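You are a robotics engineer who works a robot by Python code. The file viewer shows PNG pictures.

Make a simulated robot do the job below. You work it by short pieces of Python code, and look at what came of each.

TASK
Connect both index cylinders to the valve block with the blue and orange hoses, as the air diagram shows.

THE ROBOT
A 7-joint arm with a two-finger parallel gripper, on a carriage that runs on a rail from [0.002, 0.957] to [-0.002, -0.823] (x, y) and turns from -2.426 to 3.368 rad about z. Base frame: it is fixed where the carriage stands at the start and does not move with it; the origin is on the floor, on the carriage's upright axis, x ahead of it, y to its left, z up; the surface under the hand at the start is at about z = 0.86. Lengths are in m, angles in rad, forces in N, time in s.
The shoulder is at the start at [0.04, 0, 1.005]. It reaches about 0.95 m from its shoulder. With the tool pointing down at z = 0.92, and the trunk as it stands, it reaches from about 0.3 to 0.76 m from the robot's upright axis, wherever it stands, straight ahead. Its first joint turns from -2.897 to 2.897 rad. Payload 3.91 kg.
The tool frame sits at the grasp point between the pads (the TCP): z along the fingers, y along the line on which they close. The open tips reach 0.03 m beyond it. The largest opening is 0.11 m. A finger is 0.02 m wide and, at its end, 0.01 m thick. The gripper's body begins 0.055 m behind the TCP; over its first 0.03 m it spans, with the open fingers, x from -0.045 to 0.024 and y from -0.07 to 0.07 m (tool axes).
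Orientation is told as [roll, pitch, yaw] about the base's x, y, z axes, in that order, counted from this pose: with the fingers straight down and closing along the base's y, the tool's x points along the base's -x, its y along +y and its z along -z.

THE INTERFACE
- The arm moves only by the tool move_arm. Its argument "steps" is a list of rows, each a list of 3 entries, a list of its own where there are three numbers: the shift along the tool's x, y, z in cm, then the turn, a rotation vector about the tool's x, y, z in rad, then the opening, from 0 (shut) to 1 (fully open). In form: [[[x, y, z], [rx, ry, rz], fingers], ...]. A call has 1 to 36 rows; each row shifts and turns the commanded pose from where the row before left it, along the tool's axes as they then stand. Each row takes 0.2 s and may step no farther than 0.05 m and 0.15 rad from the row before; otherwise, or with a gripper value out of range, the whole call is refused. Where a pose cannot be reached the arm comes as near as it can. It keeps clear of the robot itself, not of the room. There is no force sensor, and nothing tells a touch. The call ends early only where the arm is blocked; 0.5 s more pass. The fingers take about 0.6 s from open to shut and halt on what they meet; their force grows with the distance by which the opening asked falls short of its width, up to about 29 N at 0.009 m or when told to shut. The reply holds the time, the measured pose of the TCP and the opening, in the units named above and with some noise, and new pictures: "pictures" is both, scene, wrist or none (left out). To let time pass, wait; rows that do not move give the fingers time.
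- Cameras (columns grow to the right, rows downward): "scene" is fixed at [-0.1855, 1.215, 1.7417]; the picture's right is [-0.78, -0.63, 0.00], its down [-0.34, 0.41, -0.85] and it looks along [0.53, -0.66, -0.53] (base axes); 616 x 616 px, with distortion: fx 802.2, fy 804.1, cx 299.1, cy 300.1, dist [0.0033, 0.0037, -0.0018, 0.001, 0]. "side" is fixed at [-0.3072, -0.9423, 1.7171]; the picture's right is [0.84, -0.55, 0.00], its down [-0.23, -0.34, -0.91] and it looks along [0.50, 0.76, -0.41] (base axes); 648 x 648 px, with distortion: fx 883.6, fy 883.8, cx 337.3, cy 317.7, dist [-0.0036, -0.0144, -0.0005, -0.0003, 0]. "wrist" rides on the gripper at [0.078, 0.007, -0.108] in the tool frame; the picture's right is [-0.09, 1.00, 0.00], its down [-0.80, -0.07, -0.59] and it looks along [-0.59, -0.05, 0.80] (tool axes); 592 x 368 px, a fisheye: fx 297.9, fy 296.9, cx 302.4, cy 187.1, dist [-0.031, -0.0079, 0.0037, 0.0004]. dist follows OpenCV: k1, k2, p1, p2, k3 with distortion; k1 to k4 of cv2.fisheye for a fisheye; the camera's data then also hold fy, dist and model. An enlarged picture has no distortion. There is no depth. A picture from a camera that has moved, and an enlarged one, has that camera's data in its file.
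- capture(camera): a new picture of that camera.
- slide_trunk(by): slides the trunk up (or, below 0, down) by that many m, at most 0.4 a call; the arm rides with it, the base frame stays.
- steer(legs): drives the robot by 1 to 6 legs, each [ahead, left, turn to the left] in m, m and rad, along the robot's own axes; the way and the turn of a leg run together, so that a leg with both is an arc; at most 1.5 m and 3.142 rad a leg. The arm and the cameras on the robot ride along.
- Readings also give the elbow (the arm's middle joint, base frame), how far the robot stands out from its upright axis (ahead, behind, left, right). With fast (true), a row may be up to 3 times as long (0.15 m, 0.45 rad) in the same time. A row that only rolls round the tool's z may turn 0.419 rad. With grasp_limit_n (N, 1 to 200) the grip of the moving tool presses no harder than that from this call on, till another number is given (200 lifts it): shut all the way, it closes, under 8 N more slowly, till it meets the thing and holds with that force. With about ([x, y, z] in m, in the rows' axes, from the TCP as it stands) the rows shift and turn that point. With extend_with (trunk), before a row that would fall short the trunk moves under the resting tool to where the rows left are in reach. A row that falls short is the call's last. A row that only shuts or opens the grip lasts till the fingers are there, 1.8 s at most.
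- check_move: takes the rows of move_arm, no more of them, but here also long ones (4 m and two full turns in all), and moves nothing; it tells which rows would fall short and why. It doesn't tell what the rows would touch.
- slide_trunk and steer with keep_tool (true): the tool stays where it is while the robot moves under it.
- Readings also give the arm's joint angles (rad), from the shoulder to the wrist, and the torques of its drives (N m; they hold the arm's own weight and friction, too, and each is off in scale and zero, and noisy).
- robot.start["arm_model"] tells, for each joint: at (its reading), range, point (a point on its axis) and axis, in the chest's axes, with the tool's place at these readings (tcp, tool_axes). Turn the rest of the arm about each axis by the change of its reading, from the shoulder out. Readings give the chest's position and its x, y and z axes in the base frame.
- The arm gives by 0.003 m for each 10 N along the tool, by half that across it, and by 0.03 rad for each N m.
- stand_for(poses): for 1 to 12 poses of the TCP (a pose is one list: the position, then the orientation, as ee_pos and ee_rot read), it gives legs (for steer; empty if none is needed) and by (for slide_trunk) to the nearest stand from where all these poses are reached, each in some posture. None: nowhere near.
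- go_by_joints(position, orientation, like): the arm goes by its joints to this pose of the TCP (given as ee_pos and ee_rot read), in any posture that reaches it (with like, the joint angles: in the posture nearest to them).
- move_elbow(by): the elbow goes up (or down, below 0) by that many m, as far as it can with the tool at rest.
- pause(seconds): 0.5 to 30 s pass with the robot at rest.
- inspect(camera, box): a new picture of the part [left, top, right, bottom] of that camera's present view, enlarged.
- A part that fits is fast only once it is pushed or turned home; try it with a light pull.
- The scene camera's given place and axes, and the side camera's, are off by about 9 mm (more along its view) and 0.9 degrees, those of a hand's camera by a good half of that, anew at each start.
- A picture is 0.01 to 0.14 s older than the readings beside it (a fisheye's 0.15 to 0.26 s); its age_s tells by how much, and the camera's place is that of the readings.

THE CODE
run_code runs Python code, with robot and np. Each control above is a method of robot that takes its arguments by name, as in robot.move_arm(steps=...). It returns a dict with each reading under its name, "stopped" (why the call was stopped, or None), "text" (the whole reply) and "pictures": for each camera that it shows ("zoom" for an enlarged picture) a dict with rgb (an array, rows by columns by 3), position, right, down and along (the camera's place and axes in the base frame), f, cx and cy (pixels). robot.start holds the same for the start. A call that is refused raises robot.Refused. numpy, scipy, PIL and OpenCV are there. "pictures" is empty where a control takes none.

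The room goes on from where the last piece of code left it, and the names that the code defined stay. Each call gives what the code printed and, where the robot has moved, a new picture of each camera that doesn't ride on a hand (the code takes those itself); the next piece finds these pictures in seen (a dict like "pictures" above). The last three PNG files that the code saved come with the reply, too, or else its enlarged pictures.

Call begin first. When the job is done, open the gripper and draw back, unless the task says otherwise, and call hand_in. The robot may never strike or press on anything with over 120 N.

Request:
begin()

```text
The code runs in /workdir/runs/start0.
time_s: 0.0
ee_pos: [0.4212, 0.2542, 1.1483]
ee_rot: [0.0, -0.001, 0.0]
finger_gap: 0.1099
joint angles: [-0.475, 0.157, 0.129, 1.578, -0.021, 1.407, 0.606]
joint torques: [-0.05, -16.28, 0.79, -6.13, 0.0, -0.07, 0.17]
elbow: [0.1257, 0.0501, 1.3721]
trunk travel left (down, up): [-0.45, 0.14]
robot x, y, heading: [-0.0053, -0.0015, -0.001]
stands out: [0.475, 0.209, 1.167, 1.033]
chest position: [0.0008, -0.0001, 1.0048]
chest axes: [[1.0, 0.0, 0.0], [0.0, 1.0, 0.0], [0.0, 0.0, 1.0]]
at 0 s; pictures: scene, side
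```

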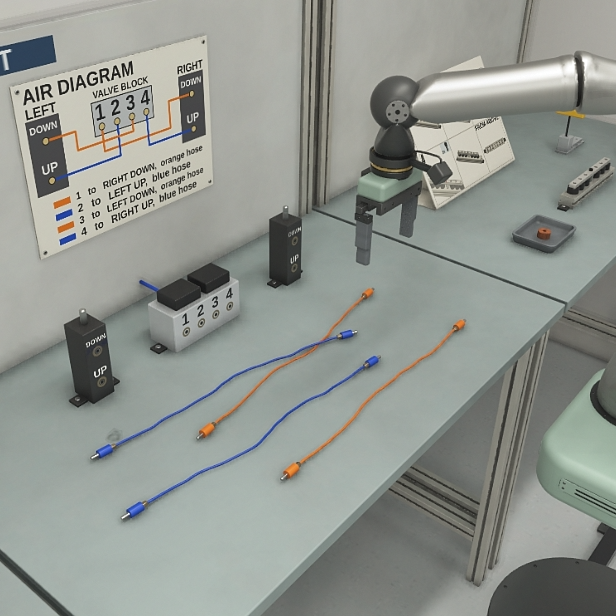

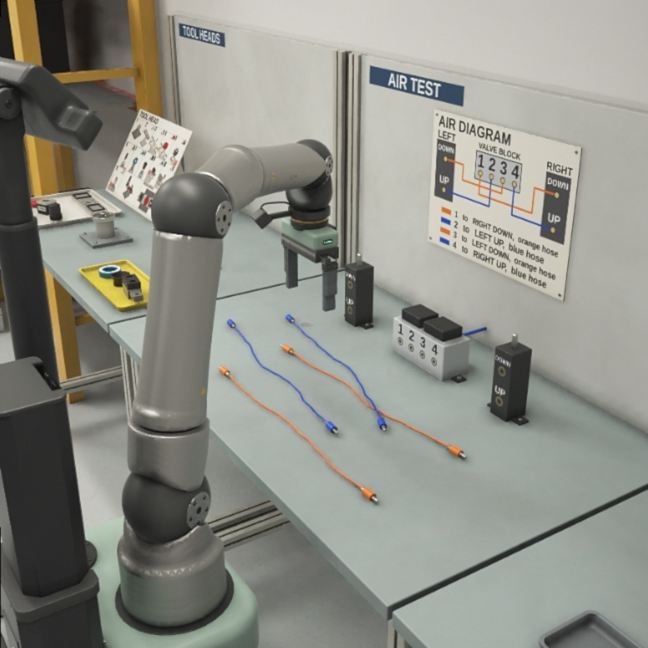

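```python
print(robot.start.keys())
print(robot.start['arm_model'])
for k,v in robot.start['pictures'].items():
    print(k,{a:b for a,b in v.items() if a!='rgb'})
from PIL import Image
r=robot.inspect(camera='scene',box=[0,30,230,260])
Image.fromarray(r['pictures']['zoom']['rgb']).save('a.png')
print({a:b for a,b in r['pictures']['zoom'].items() if a!='rgb'}, r['pictures']['zoom']['rgb'].shape)
r=robot.inspect(camera='scene',box=[50,190,320,460])
Image.fromarray(r['pictures']['zoom']['rgb']).save('b.png')
r=robot.capture(camera='wrist')
print(r['text'])
Image.fromarray(r['pictures']['wrist']['rgb']).save('c.png')
print({a:b for a,b in r['pictures']['wrist'].items() if a!='rgb'})
```

```text
dict_keys(['stopped', 'text', 'time_s', 'ee_pos', 'ee_rot', 'finger_gap', 'joint angles', 'joint torques', 'elbow', 'trunk travel left (down, up)', 'robot x, y, heading', 'stands out', 'chest position', 'chest axes', 'pictures', 'arm_model'])
{'at': [-0.47508, 0.15778, 0.12915, 1.57778, -0.02042, 1.40726, 0.60615], 'range': [[-2.86234, 2.86234], [-1.46608, 2.05949], [-2.56563, 2.56563], [0.03491, 2.56563], [-2.86234, 2.86234], [-2.00713, 2.00713], [-3.00197, 3.00197]], 'point': [[0.04, 0.0, -0.16], [0.04, 0.0, 0.0], [0.0559, 0.0082, 0.1126], [0.1238, 0.0486, 0.3694], [0.2227, 0.1162, 0.3879], [0.4212, 0.2538, 0.3481], [0.4212, 0.2538, 0.2781]], 'axis': [[0.0, 0.0, -1.0], [-0.4575, 0.8892, 0.0], [0.1397, 0.0719, 0.9876], [-0.5668, 0.8236, 0.0202], [0.8109, 0.5621, -0.1627], [-0.5697, 0.8219, 0.0], [0.0, 0.0, -1.0]], 'slides': [False, False, False, False, False, False, False], 'tcp': [0.4212, 0.2538, 0.1431], 'tool_axes': [[-1.0, 0.0001, 0.0], [0.0001, 1.0, 0.0], [0.0, 0.0, -1.0]]}
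scene {'position': array([-0.1855,  1.215 ,  1.7417]), 'right': array([-0.7758, -0.6309,  0.    ]), 'down': array([-0.337 ,  0.4144, -0.8454]), 'along': array([ 0.5334, -0.6559, -0.5342]), 'f': 802.2, 'cx': 299.1, 'cy': 300.1, 'fy': 804.1, 'dist': array([ 0.0033,  0.0037, -0.0018,  0.001 ,  0.    ]), 'model': 'radial', 'age_s': 0.097}
wrist {'position': array([0.3432, 0.2603, 1.2574]), 'right': array([8.850e-02, 9.961e-01, 5.000e-04]), 'down': array([ 0.8011, -0.0716,  0.5943]), 'along': array([ 0.592 , -0.0522, -0.8042]), 'f': 297.9, 'cx': 302.4, 'cy': 187.1, 'fy': 296.9, 'dist': array([-0.031 , -0.0079,  0.0037,  0.0004]), 'model': 'fisheye', 'age_s': 0.205}
side {'position': array([-0.3072, -0.9423,  1.7171]), 'right': array([ 0.8368, -0.5474,  0.    ]), 'down': array([-0.2252, -0.3442, -0.9115]), 'along': array([ 0.499 ,  0.7628, -0.4113]), 'f': 883.6, 'cx': 337.3, 'cy': 317.7, 'fy': 883.8, 'dist': array([-0.0036, -0.0144, -0.0005, -0.0003,  0.    ]), 'model': 'radial', 'age_s': 0.069}
{'position': array([-0.1855,  1.215 ,  1.7417]), 'right': array([-0.7758, -0.6309,  0.    ]), 'down': array([-0.337 ,  0.4144, -0.8454]), 'along': array([ 0.5334, -0.6559, -0.5342]), 'f': 2147.7, 'cx': 800.9, 'cy': 721.1, 'age_s': 0.097} (616, 616, 3)
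taken
{'position': array([0.3432, 0.2603, 1.2574]), 'right': array([8.850e-02, 9.961e-01, 5.000e-04]), 'down': array([ 0.8011, -0.0716,  0.5943]), 'along': array([ 0.592 , -0.0522, -0.8042]), 'f': 297.9, 'cx': 302.4, 'cy': 187.1, 'fy': 296.9, 'dist': array([-0.031 , -0.0079,  0.0037,  0.0004]), 'model': 'fisheye', 'age_s': 0.205}
at 0 s; pictures: a.png, b.png, c.png
```

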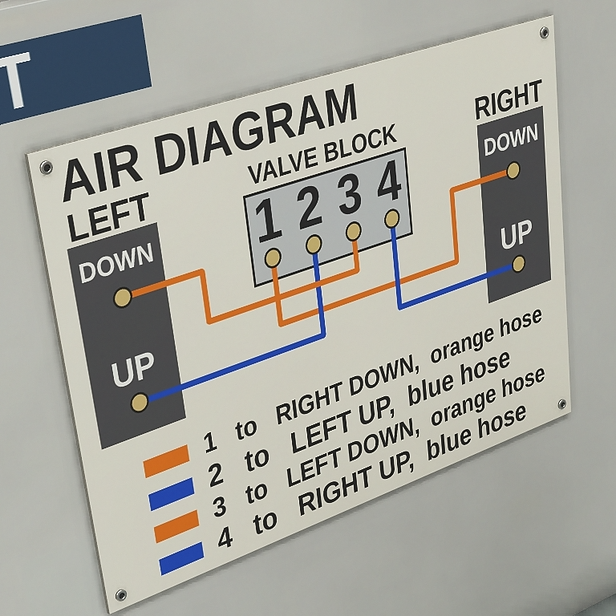

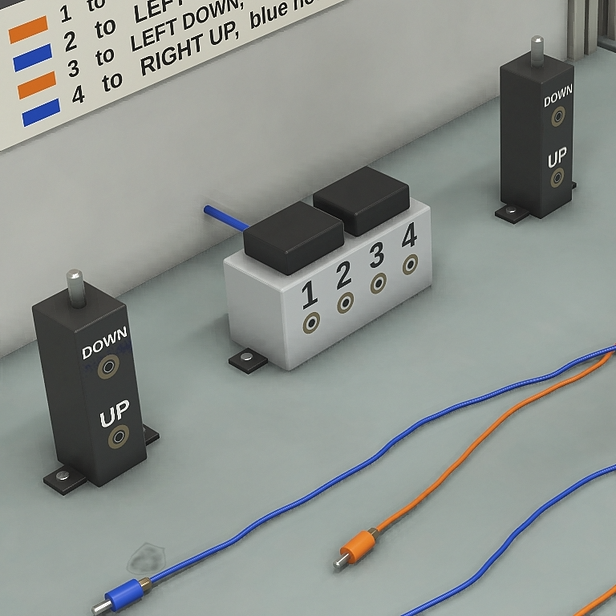

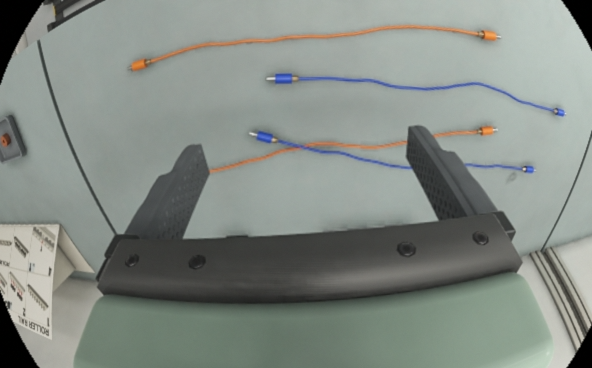

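```python
import cv2, time
from scipy.spatial.transform import Rotation as Rot
from PIL import Image, ImageDraw
np.set_printoptions(precision=4,suppress=True,linewidth=150)
def camR(c): 
    M=np.array([c['right'],c['down'],c['along']],float)
    return M
def ray(c,uv):
    uv=np.array(uv,float).reshape(-1,1,2)
    K=np.array([[c['f'],0,c['cx']],[0,c.get('fy',c['f']),c['cy']],[0,0,1.]])
    m=c.get('model')
    if m=='fisheye': n=cv2.fisheye.undistortPoints(uv,K,np.array(c['dist'],float))
    elif m=='radial': n=cv2.undistortPoints(uv,K,np.array(c['dist'],float))
    else: n=cv2.undistortPoints(uv,K,None)
    n=n.reshape(-1,2)
    d=np.c_[n,np.ones(len(n))]@camR(c)
    d/=np.linalg.norm(d,axis=1)[:,None]
    return d if len(d)>1 else d[0]
def proj(c,P):
    P=np.array(P,float).reshape(-1,3)
    Q=(P-c['position'])@camR(c).T
    K=np.array([[c['f'],0,c['cx']],[0,c.get('fy',c['f']),c['cy']],[0,0,1.]])
    m=c.get('model')
    if m=='fisheye': u,_=cv2.fisheye.projectPoints(Q.reshape(-1,1,3),np.zeros(3),np.zeros(3),K,np.array(c['dist'],float))
    else: u,_=cv2.projectPoints(Q,np.zeros(3),np.zeros(3),K,np.array(c['dist'],float) if m=='radial' else None)
    u=u.reshape(-1,2)
    return u if len(u)>1 else u[0]
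def onz(c,uv,z):
    d=ray(c,uv); p=np.array(c['position'])
    return p+d*(z-p[2])/d[2]
def tri(obs):
    A=np.zeros((3,3));b=np.zeros(3);L=[]
    for c,uv in obs:
        d=ray(c,uv);p=np.array(c['position']);M=np.eye(3)-np.outer(d,d);A+=M;b+=M@p;L.append((M,p))
    X=np.linalg.solve(A,b)
    return X,[round(float(np.linalg.norm(M@(X-p))),4) for M,p in L]
def save(c,n,s=1):
    im=Image.fromarray(c['rgb'] if isinstance(c,dict) else c)
    if s!=1: im=im.resize((int(im.width*s),int(im.height*s)),Image.LANCZOS)
    im.save(n)
def zoom(cam,box,n=None):
    c=robot.inspect(camera=cam,box=[int(b) for b in box])['pictures']['zoom']
    if n: save(c,n)
    return c
Z1=zoom('scene',[50,190,320,460])
Z2=zoom('side',[320,230,560,470],'a.png')
Z3=zoom('side',[200,280,480,560],'b.png')
Z4=zoom('scene',[70,410,220,560],'c.png')
S0=robot.start['pictures']
```

```text
at 0 s; pictures: a.png, b.png, c.png
```

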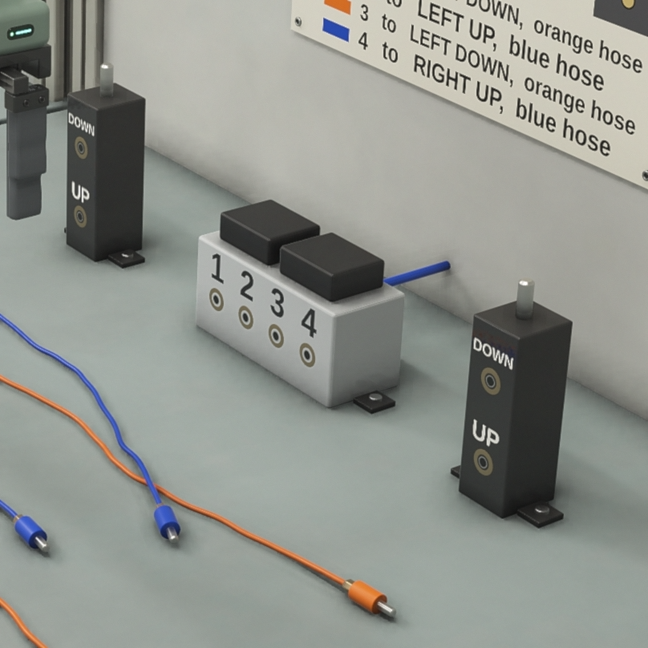

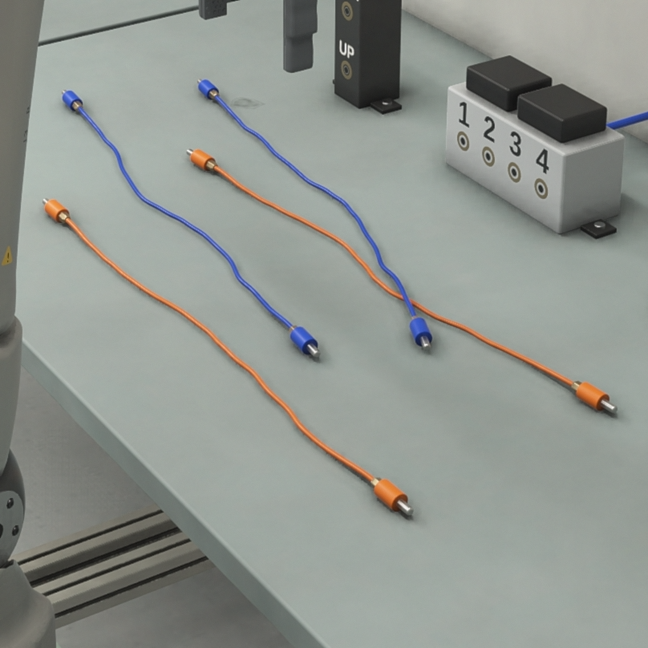

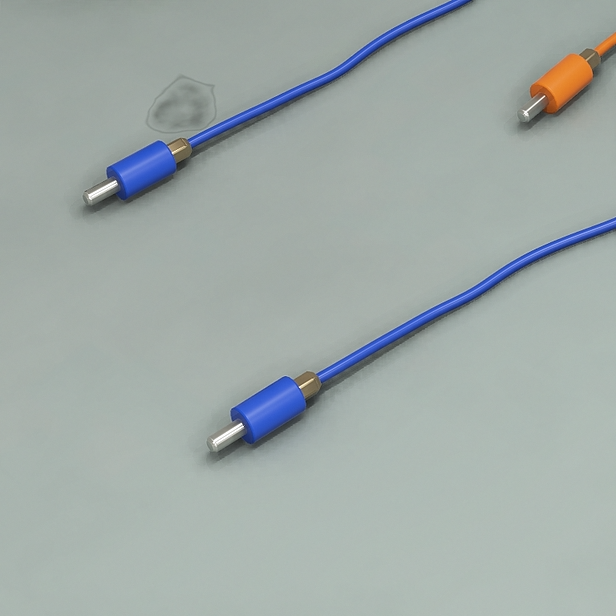

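```python
pts={'P1':((311,322),(217,299)),'P2':((345,302),(246,317)),'P3':((378,283),(276,336)),'P4':((410,264),(307,355)),
'LD':((108,366),(81,147)),'LU':((119,436),(80,216)),'RD':((558,116),(490,381)),'RU':((557,177),(483,462)),
'Lrod':((75,273),(106,66)),'Rrod':((538,38),(526,283)),'sup':((206,209),(449,265))}
T0={}
for k,(a,b) in pts.items():
    X,e=tri([(Z1,a),(Z2,b)]);T0[k]=X;print(k,X,e)
pl={'B1L':((104,453),(290,319)),'B1R':((347,335),(381,423)),'O1L':((207,430),(287,349)),'O1R':((368,293),(455,451)),
'B2L':((135,510),(231,324)),'B2R':((373,361),(331,427)),'O2L':((291,470),(224,372)),'O2R':((460,325),(368,494))}
for k,(a,b) in pl.items():
    X,e=tri([(S0['scene'],a),(S0['side'],b)]);T0[k]=X;print(k,X,e)
```

```text
P1 [0.738  0.4035 0.9019] [0.0058, 0.0058]
P2 [0.7376 0.3655 0.9017] [0.0057, 0.0057]
P3 [0.7371 0.3274 0.9013] [0.0056, 0.0056]
P4 [0.7366 0.2893 0.9014] [0.0055, 0.0055]
LD [0.7388 0.5974 0.966 ] [0.0064, 0.0064]
LU [0.7388 0.5977 0.9025] [0.0066, 0.0066]
RD [0.7345 0.095  0.9644] [0.0044, 0.0044]
RU [0.7353 0.0955 0.901 ] [0.0047, 0.0047]
Lrod [0.7624 0.5959 1.0346] [0.0068, 0.0068]
Rrod [0.7585 0.0933 1.0331] [0.0048, 0.0048]
sup [0.9292 0.3452 0.907 ] [0.0071, 0.0071]
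B1L [0.6312 0.6874 0.8712] [0.0054, 0.0054]
B1R [0.5306 0.1884 0.8724] [0.0025, 0.0025]
O1L [0.5429 0.5497 0.8737] [0.005, 0.005]
O1R [0.5845 0.0414 0.873 ] [0.0035, 0.0035]
B2L [0.503  0.7356 0.8721] [0.0057, 0.0057]
B2R [0.4451 0.2258 0.8732] [0.0024, 0.0024]
O2L [0.3827 0.5315 0.8713] [0.0047, 0.0047]
O2R [0.3835 0.0211 0.8713] [0.0014, 0.0014]
at 0 s; pictures: none, as the robot has not moved
```

```python
R0=np.diag([-1.,1,-1])
def Rof(rpy): return Rot.from_euler('xyz',rpy).as_matrix()@R0
def rpyof(R): return Rot.from_matrix(R@R0.T).as_euler('xyz')
def Rt(tilt,yaw,roll=0): return Rof([np.radians(roll),-np.radians(tilt),np.radians(yaw)])
ST={'r':robot.start,'g':1.0}
def cur():
    r=ST['r']; return np.array(r['ee_pos']),Rof(r['ee_rot'])
def show(r=None):
    r=r or ST['r']
    print('t',r['time_s'],'pos',r['ee_pos'],'rot',np.degrees(r['ee_rot']).round(2),'gap',r['finger_gap'],'stop',r['stopped'],'q',r['joint angles'])
zoom('scene',[330,60,490,280],'a.png')
zoom('side',[230,170,380,320],'b.png')
r=robot.steer(legs=[[0,0.345,0]]);ST['r']=r;print(r['text'])
```

```text
time_s: 2.4
ee_pos: [0.4223, 0.5952, 1.1476]
ee_rot: [0.0, -0.001, -0.002]
finger_gap: 0.1099
joint angles: [-0.475, 0.157, 0.129, 1.578, -0.021, 1.407, 0.606]
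joint torques: [0.22, -16.27, 0.86, -5.68, -0.06, -0.11, 0.17]
elbow: [0.1254, 0.3897, 1.3731]
trunk travel left (down, up): [-0.45, 0.14]
robot x, y, heading: [0.0001, 0.3411, -0.004]
stands out: [0.475, 0.209, 0.825, 1.376]
chest position: [0.0009, 0.3419, 1.0047]
chest axes: [[1.0, -0.0016, 0.0002], [0.0016, 1.0, -0.0001], [-0.0002, 0.0001, 1.0]]
at 2 s; pictures: scene, side, a.png, b.png
```

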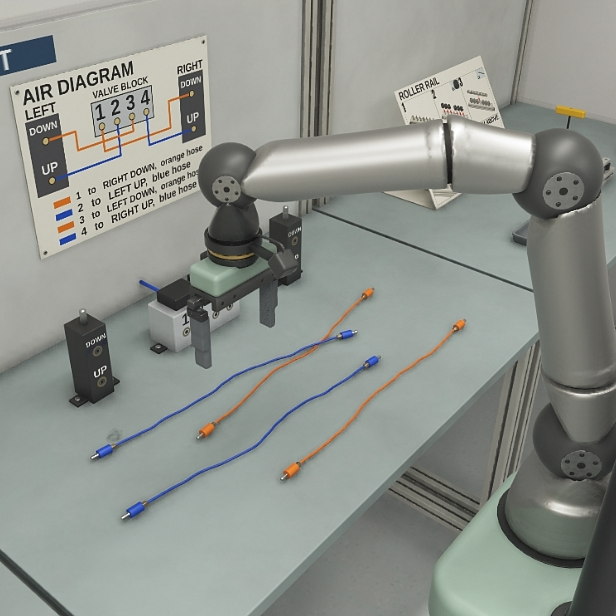

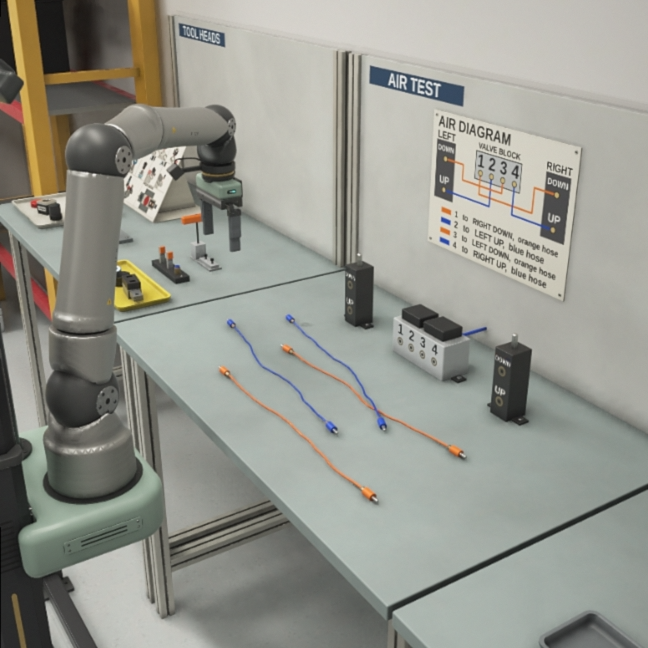

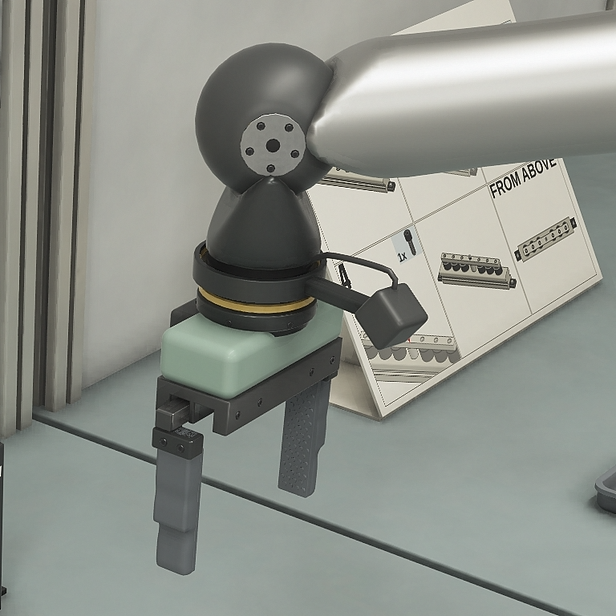

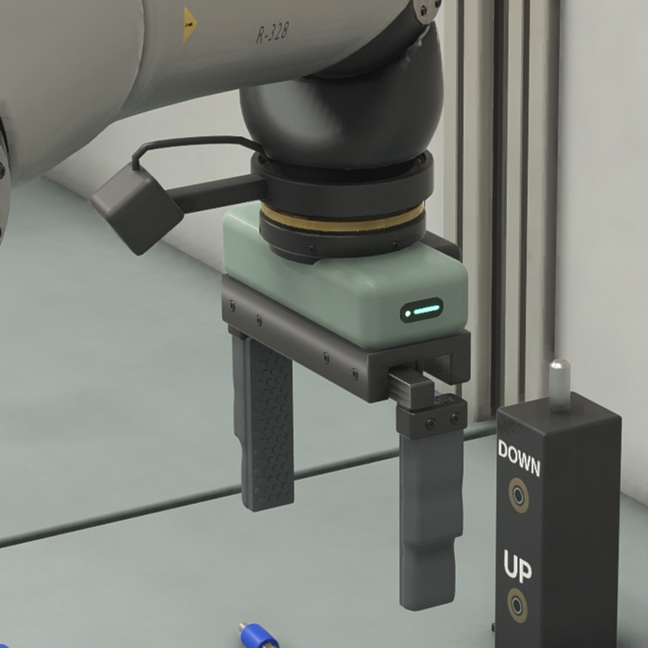

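```python
def rows_to(p0,Ra,p1,Rb,g,step=0.03,astep=0.1,nmin=1):
    rv=Rot.from_matrix(Ra.T@Rb).as_rotvec()
    n=int(max(nmin,np.ceil(np.linalg.norm(p1-p0)/step),np.ceil(np.linalg.norm(rv)/astep)))
    rows=[];R=Ra.copy();d=(p1-p0)/n
    for i in range(n):
        rows.append([(R.T@d*100).tolist(),(rv/n).tolist(),float(g)])
        R=R@Rot.from_rotvec(rv/n).as_matrix()
    return rows
def run(rows,**kw):
    for i in range(0,len(rows),36):
        r=robot.move_arm(steps=rows[i:i+36],pictures='none',**kw) if False else robot.move_arm(steps=rows[i:i+36],**kw)
        ST['r']=r
        if r['stopped']: print('STOPPED',r['stopped']);break
    return r
def go(p,R=None,g=None,step=0.03,astep=0.1,nmin=1,v=True,**kw):
    p0,Ra=cur()
    if R is None: R=Ra
    if g is not None: ST['g']=g
    r=run(rows_to(p0,Ra,np.array(p,float),R,ST['g'],step,astep,nmin),**kw)
    if v: show()
    return r
def wrist(n=None,s=2):
    c=robot.capture(camera='wrist')['pictures']['wrist']
    c['tcp'],c['R']=cur()
    if n: save(c,n,s)
    return c
p0,Ra=cur()
print(robot.check_move(steps=rows_to(p0,Ra,np.array([0.62,0.345,1.03]),Rt(30,0),1))['text'])
r=go([0.62,0.345,1.03],Rt(30,0))
print(r['text']); print(r['pictures'].keys())
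c=wrist('a.png')
print({a:b for a,b in c.items() if a!='rgb'})
```

```text
every row is in reach
t 5.2 pos [0.6196, 0.3446, 1.0291] rot [ -0.23 -29.79   0.4 ] gap 0.1099 stop None q [-0.045, 0.3, -0.045, 1.801, 0.019, 0.52, -0.016]
time_s: 5.2
ee_pos: [0.6196, 0.3446, 1.0291]
ee_rot: [-0.004, -0.52, 0.007]
finger_gap: 0.1099
joint angles: [-0.045, 0.3, -0.045, 1.801, 0.019, 0.52, -0.016]
joint torques: [0.0, -19.25, 0.46, -6.24, -0.15, -0.79, 0.25]
elbow: [0.1888, 0.3499, 1.3558]
joints allow a turn about the tool's z of: [3.84, -3.84]
trunk travel left (down, up): [-0.45, 0.14]
robot x, y, heading: [0.0021, 0.3438, -0.002]
stands out: [0.644, 0.209, 0.824, 1.376]
chest position: [0.001, 0.3436, 1.0051]
chest axes: [[1.0, -0.0015, 0.0001], [0.0015, 1.0, -0.0001], [-0.0001, 0.0001, 1.0]]
dict_keys([])
{'position': array([0.4994, 0.3522, 1.0854]), 'right': array([0.0735, 0.9965, 0.0396]), 'down': array([ 0.3995, -0.0658,  0.9144]), 'along': array([ 0.9138, -0.0513, -0.4029]), 'f': 297.9, 'cx': 302.4, 'cy': 187.1, 'fy': 296.9, 'dist': array([-0.031 , -0.0079,  0.0037,  0.0004]), 'model': 'fisheye', 'age_s': 0.194, 'tcp': array([0.6196, 0.3446, 1.0291]), 'R': array([[-0.8678, -0.005 ,  0.4969],
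       [-0.0061,  1.    , -0.0005],
       [-0.4969, -0.0035, -0.8678]])}
at 5 s; pictures: scene, side, a.png
```

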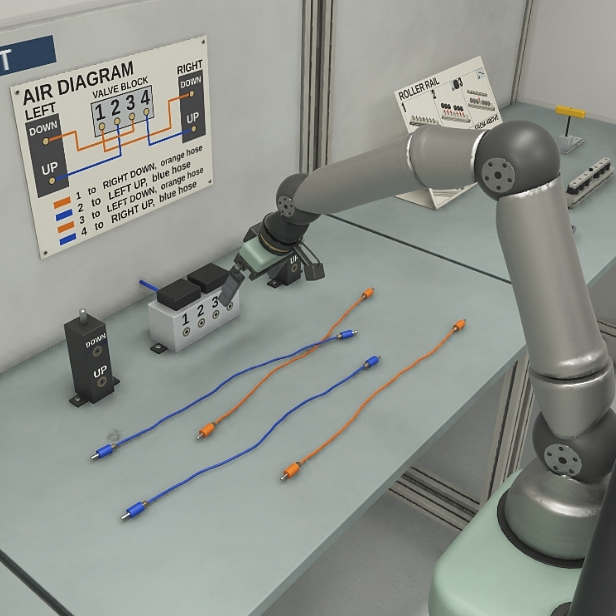

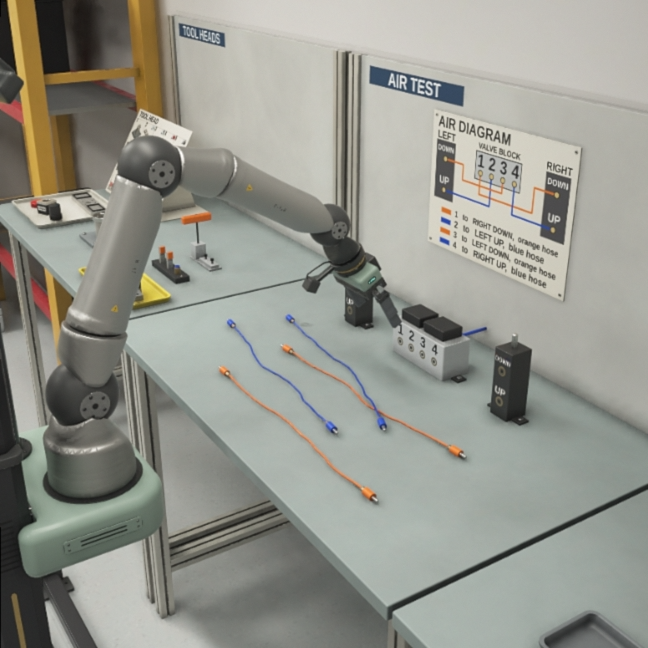

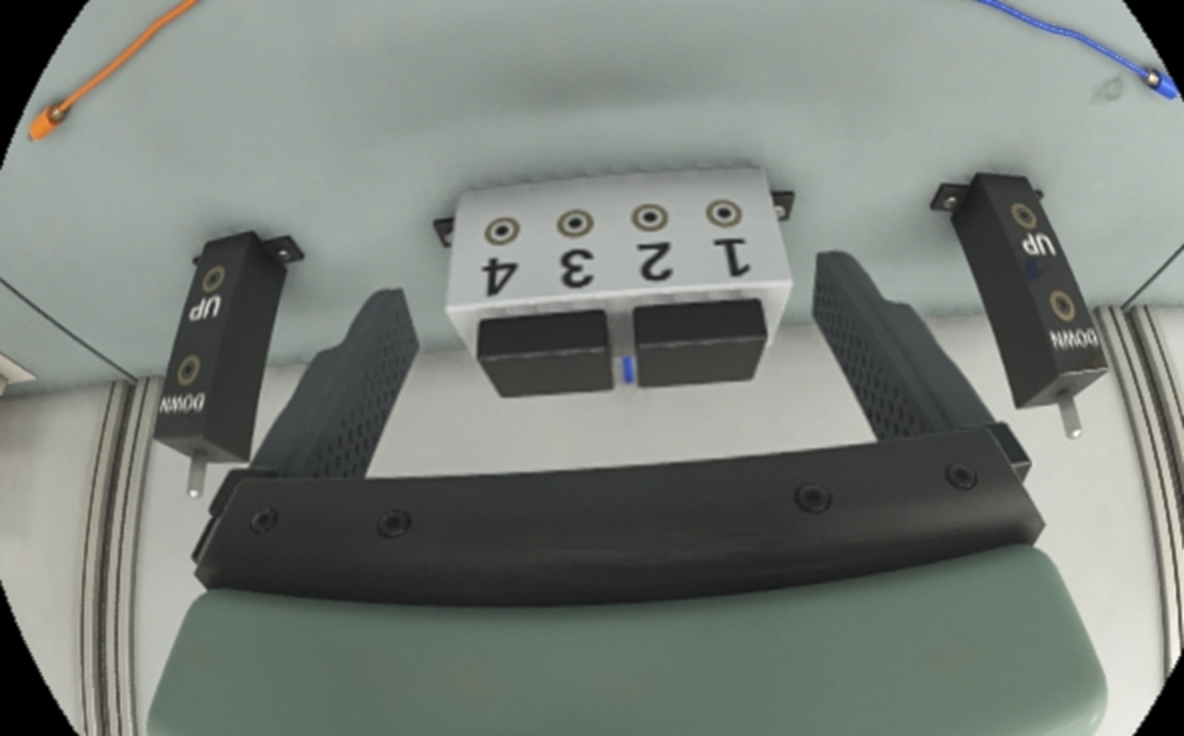

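```python
def wz(box,n=None):
    c=zoom('wrist',box,n); c['tcp'],c['R']=cur(); return c
z=wz([230,70,390,150],'a.png'); print({a:b for a,b in z.items() if a!='rgb'},z['rgb'].shape)
z=wz([490,85,570,165],'b.png'); print({a:b for a,b in z.items() if a!='rgb'},z['rgb'].shape)
z=wz([230,80,320,135],'c.png'); print({a:b for a,b in z.items() if a!='rgb'},z['rgb'].shape)
for k in ['P1','P4','LU','RD']: print(k,proj(c,T0[k])*2)
Rc=camR(c)@c['R']; print(Rc, c['R'].T@(c['position']-c['tcp']))
for i in range(4):
    r=robot.pause(seconds=0.5); show(r)
```

```text
{'position': array([0.4994, 0.3522, 1.0854]), 'right': array([0.0735, 0.9965, 0.0396]), 'down': array([ 0.3995, -0.0658,  0.9144]), 'along': array([ 0.9138, -0.0513, -0.4029]), 'f': 1007.0, 'cx': 266.1, 'cy': 577.6, 'age_s': 0.194, 'tcp': array([0.6196, 0.3446, 1.0291]), 'R': array([[-0.8678, -0.005 ,  0.4969],
       [-0.0061,  1.    , -0.0005],
       [-0.4969, -0.0035, -0.8678]])} (592, 592, 3)
{'position': array([0.4994, 0.3522, 1.0854]), 'right': array([0.0735, 0.9965, 0.0396]), 'down': array([ 0.3995, -0.0658,  0.9144]), 'along': array([ 0.9138, -0.0513, -0.4029]), 'f': 847.7, 'cx': -631.1, 'cy': 567.4, 'age_s': 0.194, 'tcp': array([0.6196, 0.3446, 1.0291]), 'R': array([[-0.8678, -0.005 ,  0.4969],
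       [-0.0061,  1.    , -0.0005],
       [-0.4969, -0.0035, -0.8678]])} (592, 592, 3)
{'position': array([0.4994, 0.3522, 1.0854]), 'right': array([0.0735, 0.9965, 0.0396]), 'down': array([ 0.3995, -0.0658,  0.9144]), 'along': array([ 0.9138, -0.0513, -0.4029]), 'f': 1830.0, 'cx': 477.9, 'cy': 813.4, 'age_s': 0.194, 'tcp': array([0.6196, 0.3446, 1.0291]), 'R': array([[-0.8678, -0.005 ,  0.4969],
       [-0.0061,  1.    , -0.0005],
       [-0.4969, -0.0035, -0.8678]])} (592, 592, 3)
P1 [726.3892 224.5682]
P4 [501.5304 238.3931]
LU [1028.1419  228.9249]
RD [182.2352 374.6008]
[[-0.0895  0.996   0.0016]
 [-0.8006 -0.071  -0.595 ]
 [-0.5925 -0.0545  0.8037]] [ 0.0763  0.008  -0.1086]
t 5.7 pos [0.6193, 0.3444, 1.0291] rot [ -0.23 -29.79   0.4 ] gap 0.1099 stop None q [-0.047, 0.3, -0.047, 1.803, 0.017, 0.52, -0.012]
t 6.2 pos [0.6193, 0.3445, 1.0291] rot [ -0.23 -29.79   0.4 ] gap 0.1099 stop None q [-0.047, 0.3, -0.047, 1.803, 0.017, 0.52, -0.012]
t 6.7 pos [0.6193, 0.3445, 1.0291] rot [ -0.23 -29.79   0.4 ] gap 0.1099 stop None q [-0.047, 0.3, -0.047, 1.803, 0.017, 0.52, -0.012]
t 7.2 pos [0.6193, 0.3445, 1.0291] rot [ -0.23 -29.79   0.4 ] gap 0.1099 stop None q [-0.047, 0.3, -0.047, 1.803, 0.017, 0.52, -0.012]
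at 7 s; pictures: scene, side, a.png, b.png, c.png
```

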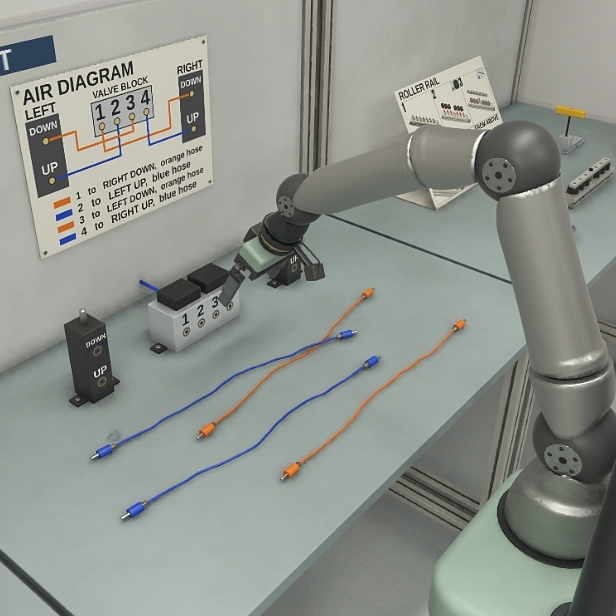

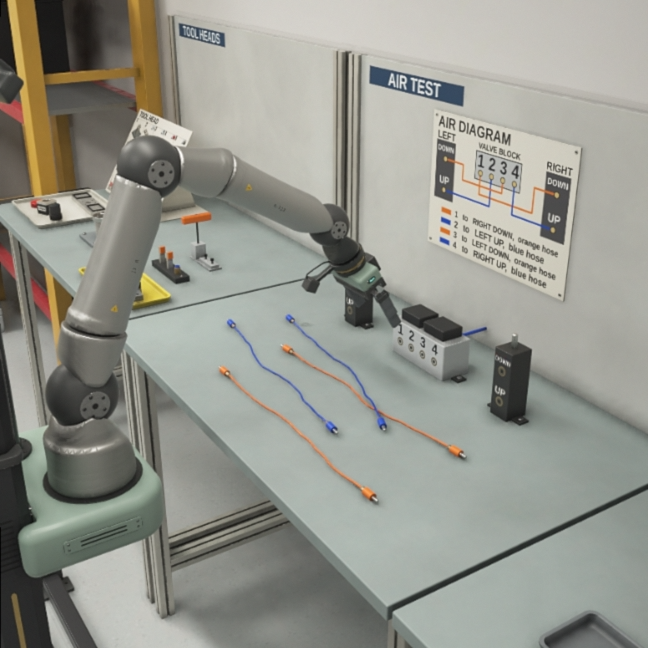

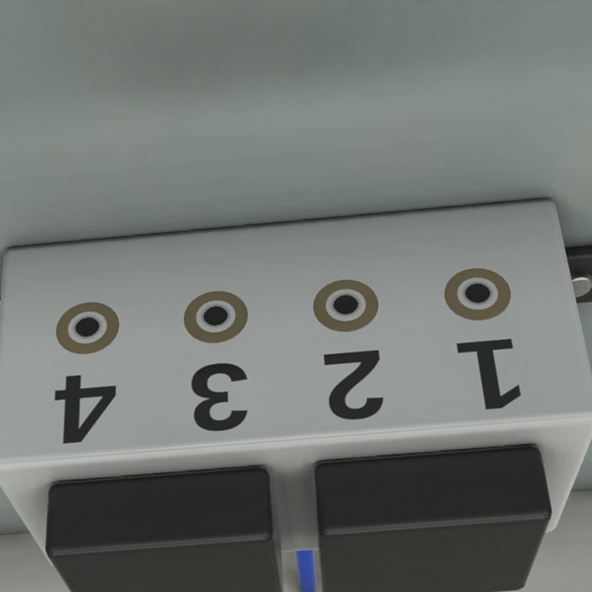

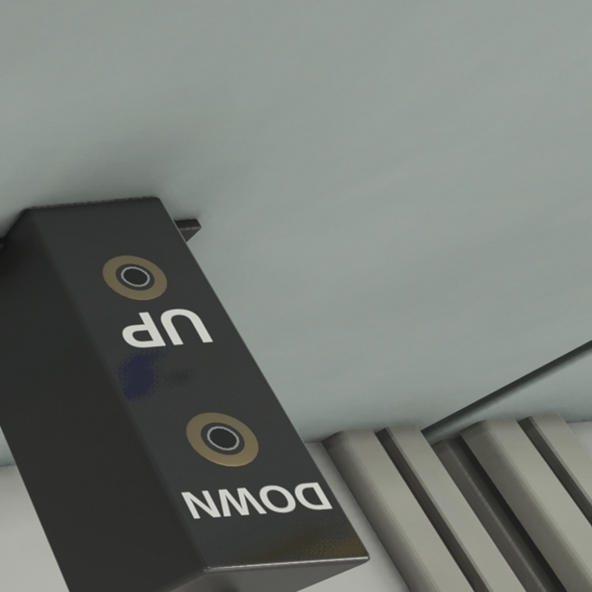

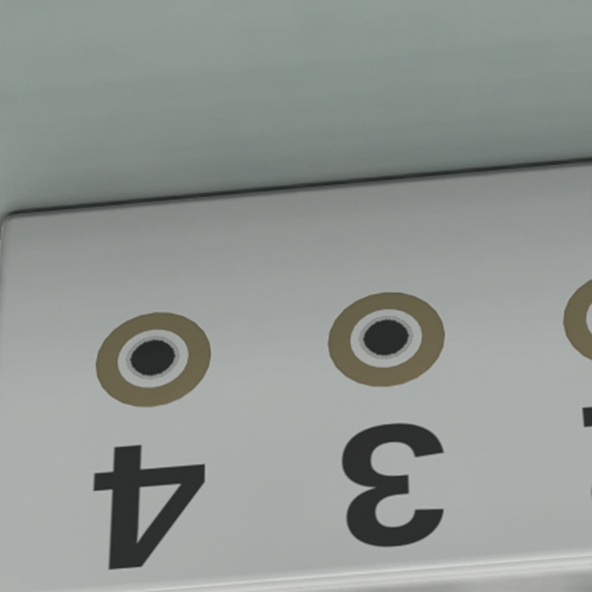

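```python
PORTS=['P1','P2','P3','P4','LD','LU','RD','RU']
PP={k:T0[k].copy() for k in PORTS}
def onx(c,uv,x):
    d=np.atleast_2d(ray(c,uv)); p=np.array(c['position'])
    return p+d*((x-p[0])/d[:,0])[:,None]
def ring(z,P,tol=0.014):
    im=cv2.GaussianBlur(z['rgb'],(0,0),1.0).astype(float)
    R_,G_,B_=im[...,0],im[...,1],im[...,2]
    s=((R_+G_)/2-B_)/(im.sum(2)/3+15)
    m=((s>0.2)&(R_>G_*0.98)&(R_<G_*1.35)).astype(np.uint8)
    cs,_=cv2.findContours(m,cv2.RETR_EXTERNAL,cv2.CHAIN_APPROX_NONE)
    best=None
    for q in cs:
        if len(q)<60: continue
        q=q[:,0,:].astype(float)
        if q.min()<2 or q.max()>z['rgb'].shape[0]-3: continue
        W=onx(z,q,P[0])[:,1:]
        A=np.c_[2*W,np.ones(len(W))];s_=np.linalg.lstsq(A,(W**2).sum(1),rcond=None)[0]
        rr=np.sqrt(s_[2]+s_[0]**2+s_[1]**2);res=np.std(np.linalg.norm(W-s_[:2],axis=1))
        dd=np.linalg.norm(s_[:2]-P[1:])
        if 0.007<rr<0.012 and res<0.0005 and dd<tol and (best is None or dd<best[0]):
            best=(dd,np.array([P[0],s_[0],s_[1]]),rr,res)
    return best
def zat(c,P,rad=0.025,n=None,hmin=20):
    u=proj(c,P); d=np.linalg.norm(P-c['position']); h=max(hmin,c['f']*rad/d)
    b=[u[0]-h,u[1]-h,u[0]+h,u[1]+h]
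    H,W=c['rgb'].shape[:2]
    if u[0]<15 or u[0]>W-15 or u[1]<8 or u[1]>H-8: return None
    b=[max(0,b[0]),max(0,b[1]),min(W,b[2]),min(H,b[3])]
    return wz(b,n)
OBS=[]
def collect(keys=PORTS,v=True):
    ST['r']=robot.pause(seconds=0.5)
    c=wrist();out={}
    for k in keys:
        if (PP[k]-c['position'])@c['along']<0.05: continue
        try: z=zat(c,PP[k])
        except robot.Refused as e: print(k,e);continue
        if z is None: continue
        b=ring(z,PP[k])
        if b is None: continue
        d=b[1]-z['position'];d=camR(z)@d;d/=np.linalg.norm(d)
        OBS.append(dict(k=k,d=d,cp=np.array(z['position']),cR=camR(z).T,tp=c['tcp'],tR=c['R'],t=ST['r']['time_s']))
        out[k]=(b[1][1:].round(4).tolist(),round(b[2]*1000,1))
    if v: print(out); print('   cam in tool',c['R'].T@(c['position']-c['tcp']),np.degrees(Rot.from_matrix(c['R'].T@camR(c).T).as_rotvec()))
    return c
collect()
for p,R in [([0.64,0.345,0.97],Rt(30,0)),([0.64,0.45,0.98],Rt(30,25)),([0.64,0.50,1.0],Rt(20,-25)),([0.65,0.597,0.98],Rt(30,0))]:
    go(p,R);collect()
save(wrist(),'a.png',2)
```

```text
{'P1': ([0.4036, 0.8943], np.float64(9.2)), 'P2': ([0.3652, 0.895], np.float64(9.1)), 'P3': ([0.327, 0.8957], np.float64(9.1)), 'P4': ([0.2891, 0.8964], np.float64(9.1)), 'LD': ([0.6007, 0.956], np.float64(9.4)), 'LU': ([0.5998, 0.8923], np.float64(9.3)), 'RD': ([0.0986, 0.9617], np.float64(9.1)), 'RU': ([0.098, 0.899], np.float64(9.0))}
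   cam in tool [ 0.0763  0.0082 -0.1085] [-27.4843 -30.3363  91.5546]
t 8.9 pos [0.6419, 0.3469, 0.97] rot [  0.   -30.08  -0.17] gap 0.1099 stop None q [-0.047, 0.419, -0.044, 1.805, 0.026, 0.393, -0.007]
{'P1': ([0.4046, 0.8946], np.float64(9.3)), 'P2': ([0.3661, 0.8952], np.float64(9.2)), 'P3': ([0.3278, 0.8957], np.float64(9.2)), 'P4': ([0.2898, 0.8963], np.float64(9.2)), 'LU': ([0.6013, 0.8928], np.float64(9.3)), 'RD': ([0.099, 0.9612], np.float64(9.1)), 'RU': ([0.0983, 0.8985], np.float64(9.1))}
   cam in tool [ 0.0771  0.0078 -0.1102] [-27.4364 -30.3604  91.5923]
t 10.9 pos [0.6393, 0.4513, 0.9812] rot [  0.17 -30.31  24.69] gap 0.1099 stop None q [0.073, 0.442, 0.257, 1.752, 0.099, 0.456, -0.379]
{'P1': ([0.4047, 0.895], np.float64(9.2)), 'P2': ([0.3664, 0.8955], np.float64(9.2)), 'P3': ([0.3283, 0.896], np.float64(9.1)), 'P4': ([0.2906, 0.8966], np.float64(9.1)), 'LD': ([0.6021, 0.9574], np.float64(9.4)), 'LU': ([0.6014, 0.8937], np.float64(9.4))}
   cam in tool [ 0.0771  0.0059 -0.109 ] [-27.8446 -30.0844  91.3828]
t 13.6 pos [0.6387, 0.4982, 1.0011] rot [ -0.06 -19.88 -24.81] gap 0.1099 stop None q [-0.517, 0.545, -0.265, 1.48, -0.122, 0.878, 0.805]
{'P1': ([0.4017, 0.8945], np.float64(9.1)), 'P2': ([0.3639, 0.8955], np.float64(9.0)), 'P3': ([0.3264, 0.8964], np.float64(8.9)), 'LD': ([0.5983, 0.9556], np.float64(9.5)), 'LU': ([0.5978, 0.8914], np.float64(9.5))}
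   cam in tool [ 0.078   0.0064 -0.1094] [-27.6288 -30.1257  91.4326]
t 15.5 pos [0.6518, 0.5971, 0.9798] rot [ -0.06 -29.91   0.34] gap 0.1099 stop None q [-0.586, 0.578, -0.175, 1.52, -0.232, 0.592, 0.618]
{'P1': ([0.4035, 0.8969], np.float64(9.1)), 'P2': ([0.3662, 0.8975], np.float64(9.0)), 'P3': ([0.3292, 0.8982], np.float64(8.9)), 'P4': ([0.2924, 0.8989], np.float64(8.7)), 'LD': ([0.5975, 0.9582], np.float64(9.4)), 'LU': ([0.5972, 0.8944], np.float64(9.4))}
   cam in tool [ 0.0778  0.0072 -0.1098] [-27.704  -30.0452  91.4497]
at 16 s; pictures: scene, side, a.png
```

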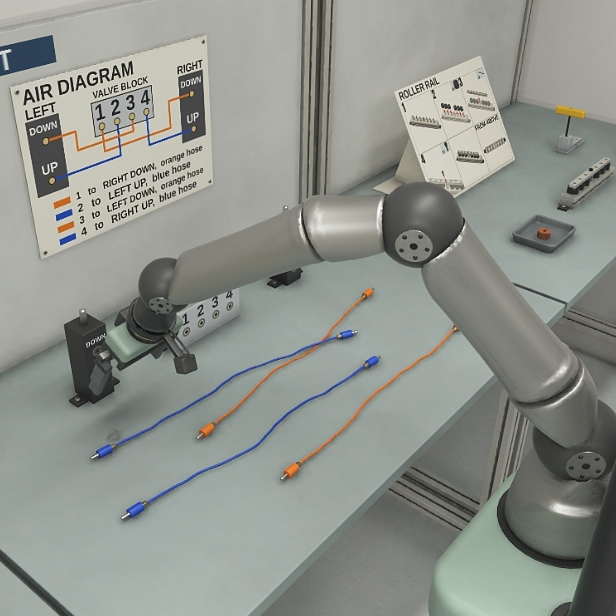

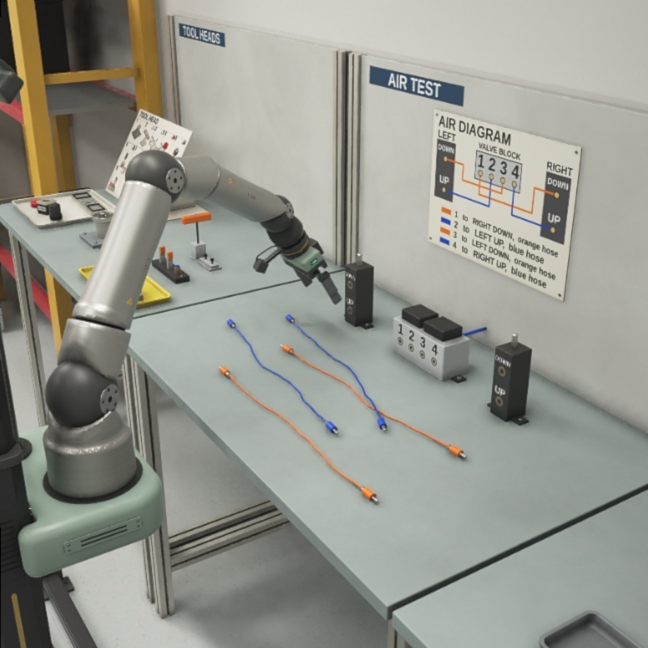

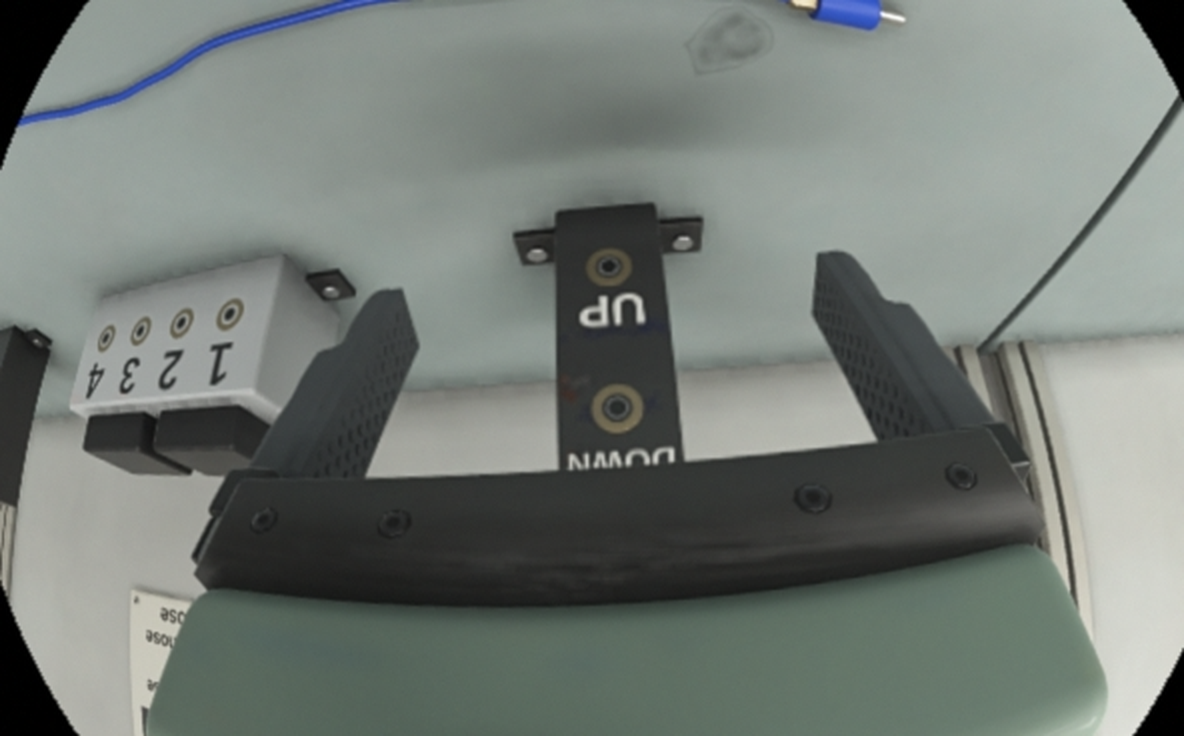

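```python
for p,R in [([0.62,0.55,1.05],Rt(10,10,20)),([0.62,0.40,1.05],Rt(45,-10,-25)),([0.62,0.30,1.05],Rt(15,30,0)),([0.64,0.22,0.99],Rt(25,-30,10)),([0.65,0.097,0.98],Rt(30,0)),([0.63,0.16,1.04],Rt(35,20,25)),([0.6,0.30,1.0],Rt(5,0,-20)),([0.68,0.345,0.97],Rt(30,0,0))]:
    go(p,R);collect()
from scipy.optimize import least_squares
def ba(mode,obs):
    def f(x):
        dR=Rot.from_rotvec(x[:3]).as_matrix();dp=x[3:6];P=x[6:].reshape(-1,3);res=[]
        for o in obs:
            if mode=='cam': R=o['cR']@dR;p=o['cp']+o['cR']@dp
            else: R=o['tR']@RC0@dR;p=o['tp']+o['tR']@(PC0+RC0@dp)
            v=R.T@(P[PORTS.index(o['k'])]-p);n=np.linalg.norm(v)
            res+=list((v/n-o['d'])*n*1000)
        return np.array(res)
    x0=np.r_[np.zeros(6),np.array([PP[k] for k in PORTS]).ravel()]
    s=least_squares(f,x0,x_scale=0.001)
    print(mode,'rms mm',np.sqrt(np.mean(s.fun**2)*3),'rot',np.degrees(s.x[:3]),'dp',s.x[3:6]);print(s.x[6:].reshape(-1,3))
    return s
RC0=Rot.from_matrix(np.array([o['tR'].T@o['cR'] for o in OBS])).mean().as_matrix()
PC0=np.mean([o['tR'].T@(o['cp']-o['tp']) for o in OBS],0)
print(RC0,PC0)
s1=ba('cam',OBS);s2=ba('tcp',OBS)
```

```text
t 17.7 pos [0.618, 0.5508, 1.0494] rot [ 20.   -10.37  10.03] gap 0.1099 stop None q [-0.082, 0.52, 0.23, 1.382, 0.25, 1.052, -0.04]
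{'P1': ([0.403, 0.8965], np.float64(9.0)), 'P2': ([0.3651, 0.8971], np.float64(8.9)), 'P3': ([0.3274, 0.8976], np.float64(8.8)), 'P4': ([0.29, 0.8984], np.float64(8.7)), 'LD': ([0.598, 0.9586], np.float64(9.2)), 'LU': ([0.5976, 0.8956], np.float64(9.1))}
   cam in tool [ 0.0762  0.0068 -0.1102] [-27.5452 -30.2638  91.5367]
t 21.2 pos [0.621, 0.3988, 1.0502] rot [-24.69 -44.81  -9.97] gap 0.1099 stop None q [-0.7, 0.396, -0.456, 1.78, -0.911, 0.744, 1.283]
{'P1': ([0.4017, 0.8913], np.float64(9.3)), 'P2': ([0.3634, 0.8921], np.float64(9.2)), 'P3': ([0.3254, 0.8929], np.float64(9.2)), 'P4': ([0.2876, 0.8937], np.float64(9.1)), 'RD': ([0.0989, 0.9601], np.float64(8.8)), 'RU': ([0.0972, 0.897], np.float64(8.6))}
   cam in tool [ 0.0774  0.0055 -0.1092] [-27.5899 -30.0305  91.497 ]
t 24.7 pos [0.6185, 0.3018, 1.0495] rot [ -0.17 -14.84  29.85] gap 0.1099 stop None q [0.213, 0.414, 0.12, 1.515, 0.12, 1.005, -0.682]
{'P1': ([0.4064, 0.8938], np.float64(9.0)), 'P2': ([0.3674, 0.8946], np.float64(9.0)), 'P3': ([0.3285, 0.8953], np.float64(9.0)), 'P4': ([0.2899, 0.8961], np.float64(9.0)), 'RD': ([0.0972, 0.9618], np.float64(9.1)), 'RU': ([0.097, 0.8988], np.float64(8.9))}
   cam in tool [ 0.0769  0.0061 -0.1112] [-27.5615 -30.1954  91.6015]
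t 27.8 pos [0.6413, 0.2187, 0.9905] rot [  9.97 -24.64 -29.85] gap 0.1099 stop None q [0.106, 0.445, -0.145, 1.686, 0.201, 0.562, 0.113]
{'P1': ([0.4069, 0.8924], np.float64(9.2)), 'P2': ([0.3679, 0.8933], np.float64(9.2)), 'P3': ([0.3291, 0.8942], np.float64(9.3)), 'P4': ([0.2906, 0.8951], np.float64(9.2)), 'RU': ([0.0978, 0.8987], np.float64(9.1))}
   cam in tool [ 0.0776  0.0078 -0.1098] [-27.4675 -30.4571  91.4188]
t 29.8 pos [0.65, 0.0956, 0.9793] rot [ -0.34 -29.97   0.17] gap 0.1099 stop None q [0.538, 0.562, 0.124, 1.543, 0.276, 0.579, -0.648]
{'P1': ([0.4125, 0.8911], np.float64(9.2)), 'P2': ([0.3725, 0.8919], np.float64(9.3)), 'P3': ([0.3327, 0.8925], np.float64(9.3)), 'P4': ([0.2931, 0.8933], np.float64(9.3)), 'RD': ([0.0968, 0.9597], np.float64(9.4)), 'RU': ([0.0964, 0.8961], np.float64(9.4))}
   cam in tool [ 0.0779  0.0064 -0.1112] [-27.6783 -30.1852  91.415 ]
t 32.2 pos [0.6287, 0.1605, 1.0421] rot [ 24.81 -35.24  19.77] gap 0.1099 stop None q [0.812, 0.654, 0.466, 1.342, 0.499, 1.162, -1.126]
{'P1': ([0.4098, 0.8948], np.float64(8.8)), 'P2': ([0.3705, 0.8951], np.float64(8.9)), 'P3': ([0.3313, 0.8955], np.float64(8.9)), 'P4': ([0.2923, 0.8959], np.float64(9.0)), 'RU': ([0.0969, 0.897], np.float64(9.3))}
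   cam in tool [ 0.077   0.0081 -0.1088] [-27.7025 -30.2272  91.4446]
t 35.4 pos [0.5992, 0.3016, 0.9987] rot [-19.71  -5.16   0.17] gap 0.1099 stop None q [-0.073, 0.473, -0.03, 1.585, -0.391, 1.047, 0.25]
{'P4': ([0.2902, 0.8959], np.float64(9.1))}
   cam in tool [ 0.0768  0.0045 -0.1109] [-27.4962 -30.2498  91.4534]
t 37.5 pos [0.6802, 0.3417, 0.9698] rot [ -0.29 -29.74  -0.06] gap 0.1099 stop None q [0.096, 0.513, 0.131, 1.655, -0.159, 0.461, 0.126]
{'P1': ([0.4048, 0.8935], np.float64(9.4)), 'P2': ([0.366, 0.8942], np.float64(9.3)), 'P3': ([0.3275, 0.8948], np.float64(9.3)), 'P4': ([0.2893, 0.8956], np.float64(9.2)), 'LU': ([0.6042, 0.8913], np.float64(9.4)), 'RD': ([0.0991, 0.961], np.float64(9.0)), 'RU': ([0.0986, 0.8984], np.float64(8.9))}
   cam in tool [ 0.0772  0.0068 -0.1101] [-27.7613 -30.1634  91.4066]
[[-0.088  -0.8005 -0.5928]
 [ 0.9961 -0.0704 -0.0528]
 [ 0.0005 -0.5951  0.8036]] [ 0.0772  0.0069 -0.1098]
cam rms mm 0.7830458653065325 rot [ 0.2325 -0.2935  0.4323] dp [0.0001 0.001  0.0006]
[[0.7351 0.403  0.8967]
 [0.7351 0.3651 0.8966]
 [0.735  0.3272 0.8966]
 [0.7352 0.2892 0.8965]
 [0.7367 0.5962 0.9589]
 [0.7364 0.596  0.8962]
 [0.7351 0.0952 0.9589]
 [0.735  0.0958 0.8961]]
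tcp rms mm 0.7063848358661096 rot [ 0.3373 -0.1882  0.4637] dp [-0.0013  0.0004  0.0008]
[[0.7349 0.4023 0.8955]
 [0.7349 0.3643 0.8955]
 [0.7348 0.3263 0.8954]
 [0.735  0.2885 0.8951]
 [0.7347 0.5949 0.9591]
 [0.7353 0.595  0.8958]
 [0.7347 0.095  0.9578]
 [0.7353 0.0949 0.8946]]
at 38 s; pictures: scene, side, 151_zoom.png, 152_zoom.png, 153_zoom.png
```

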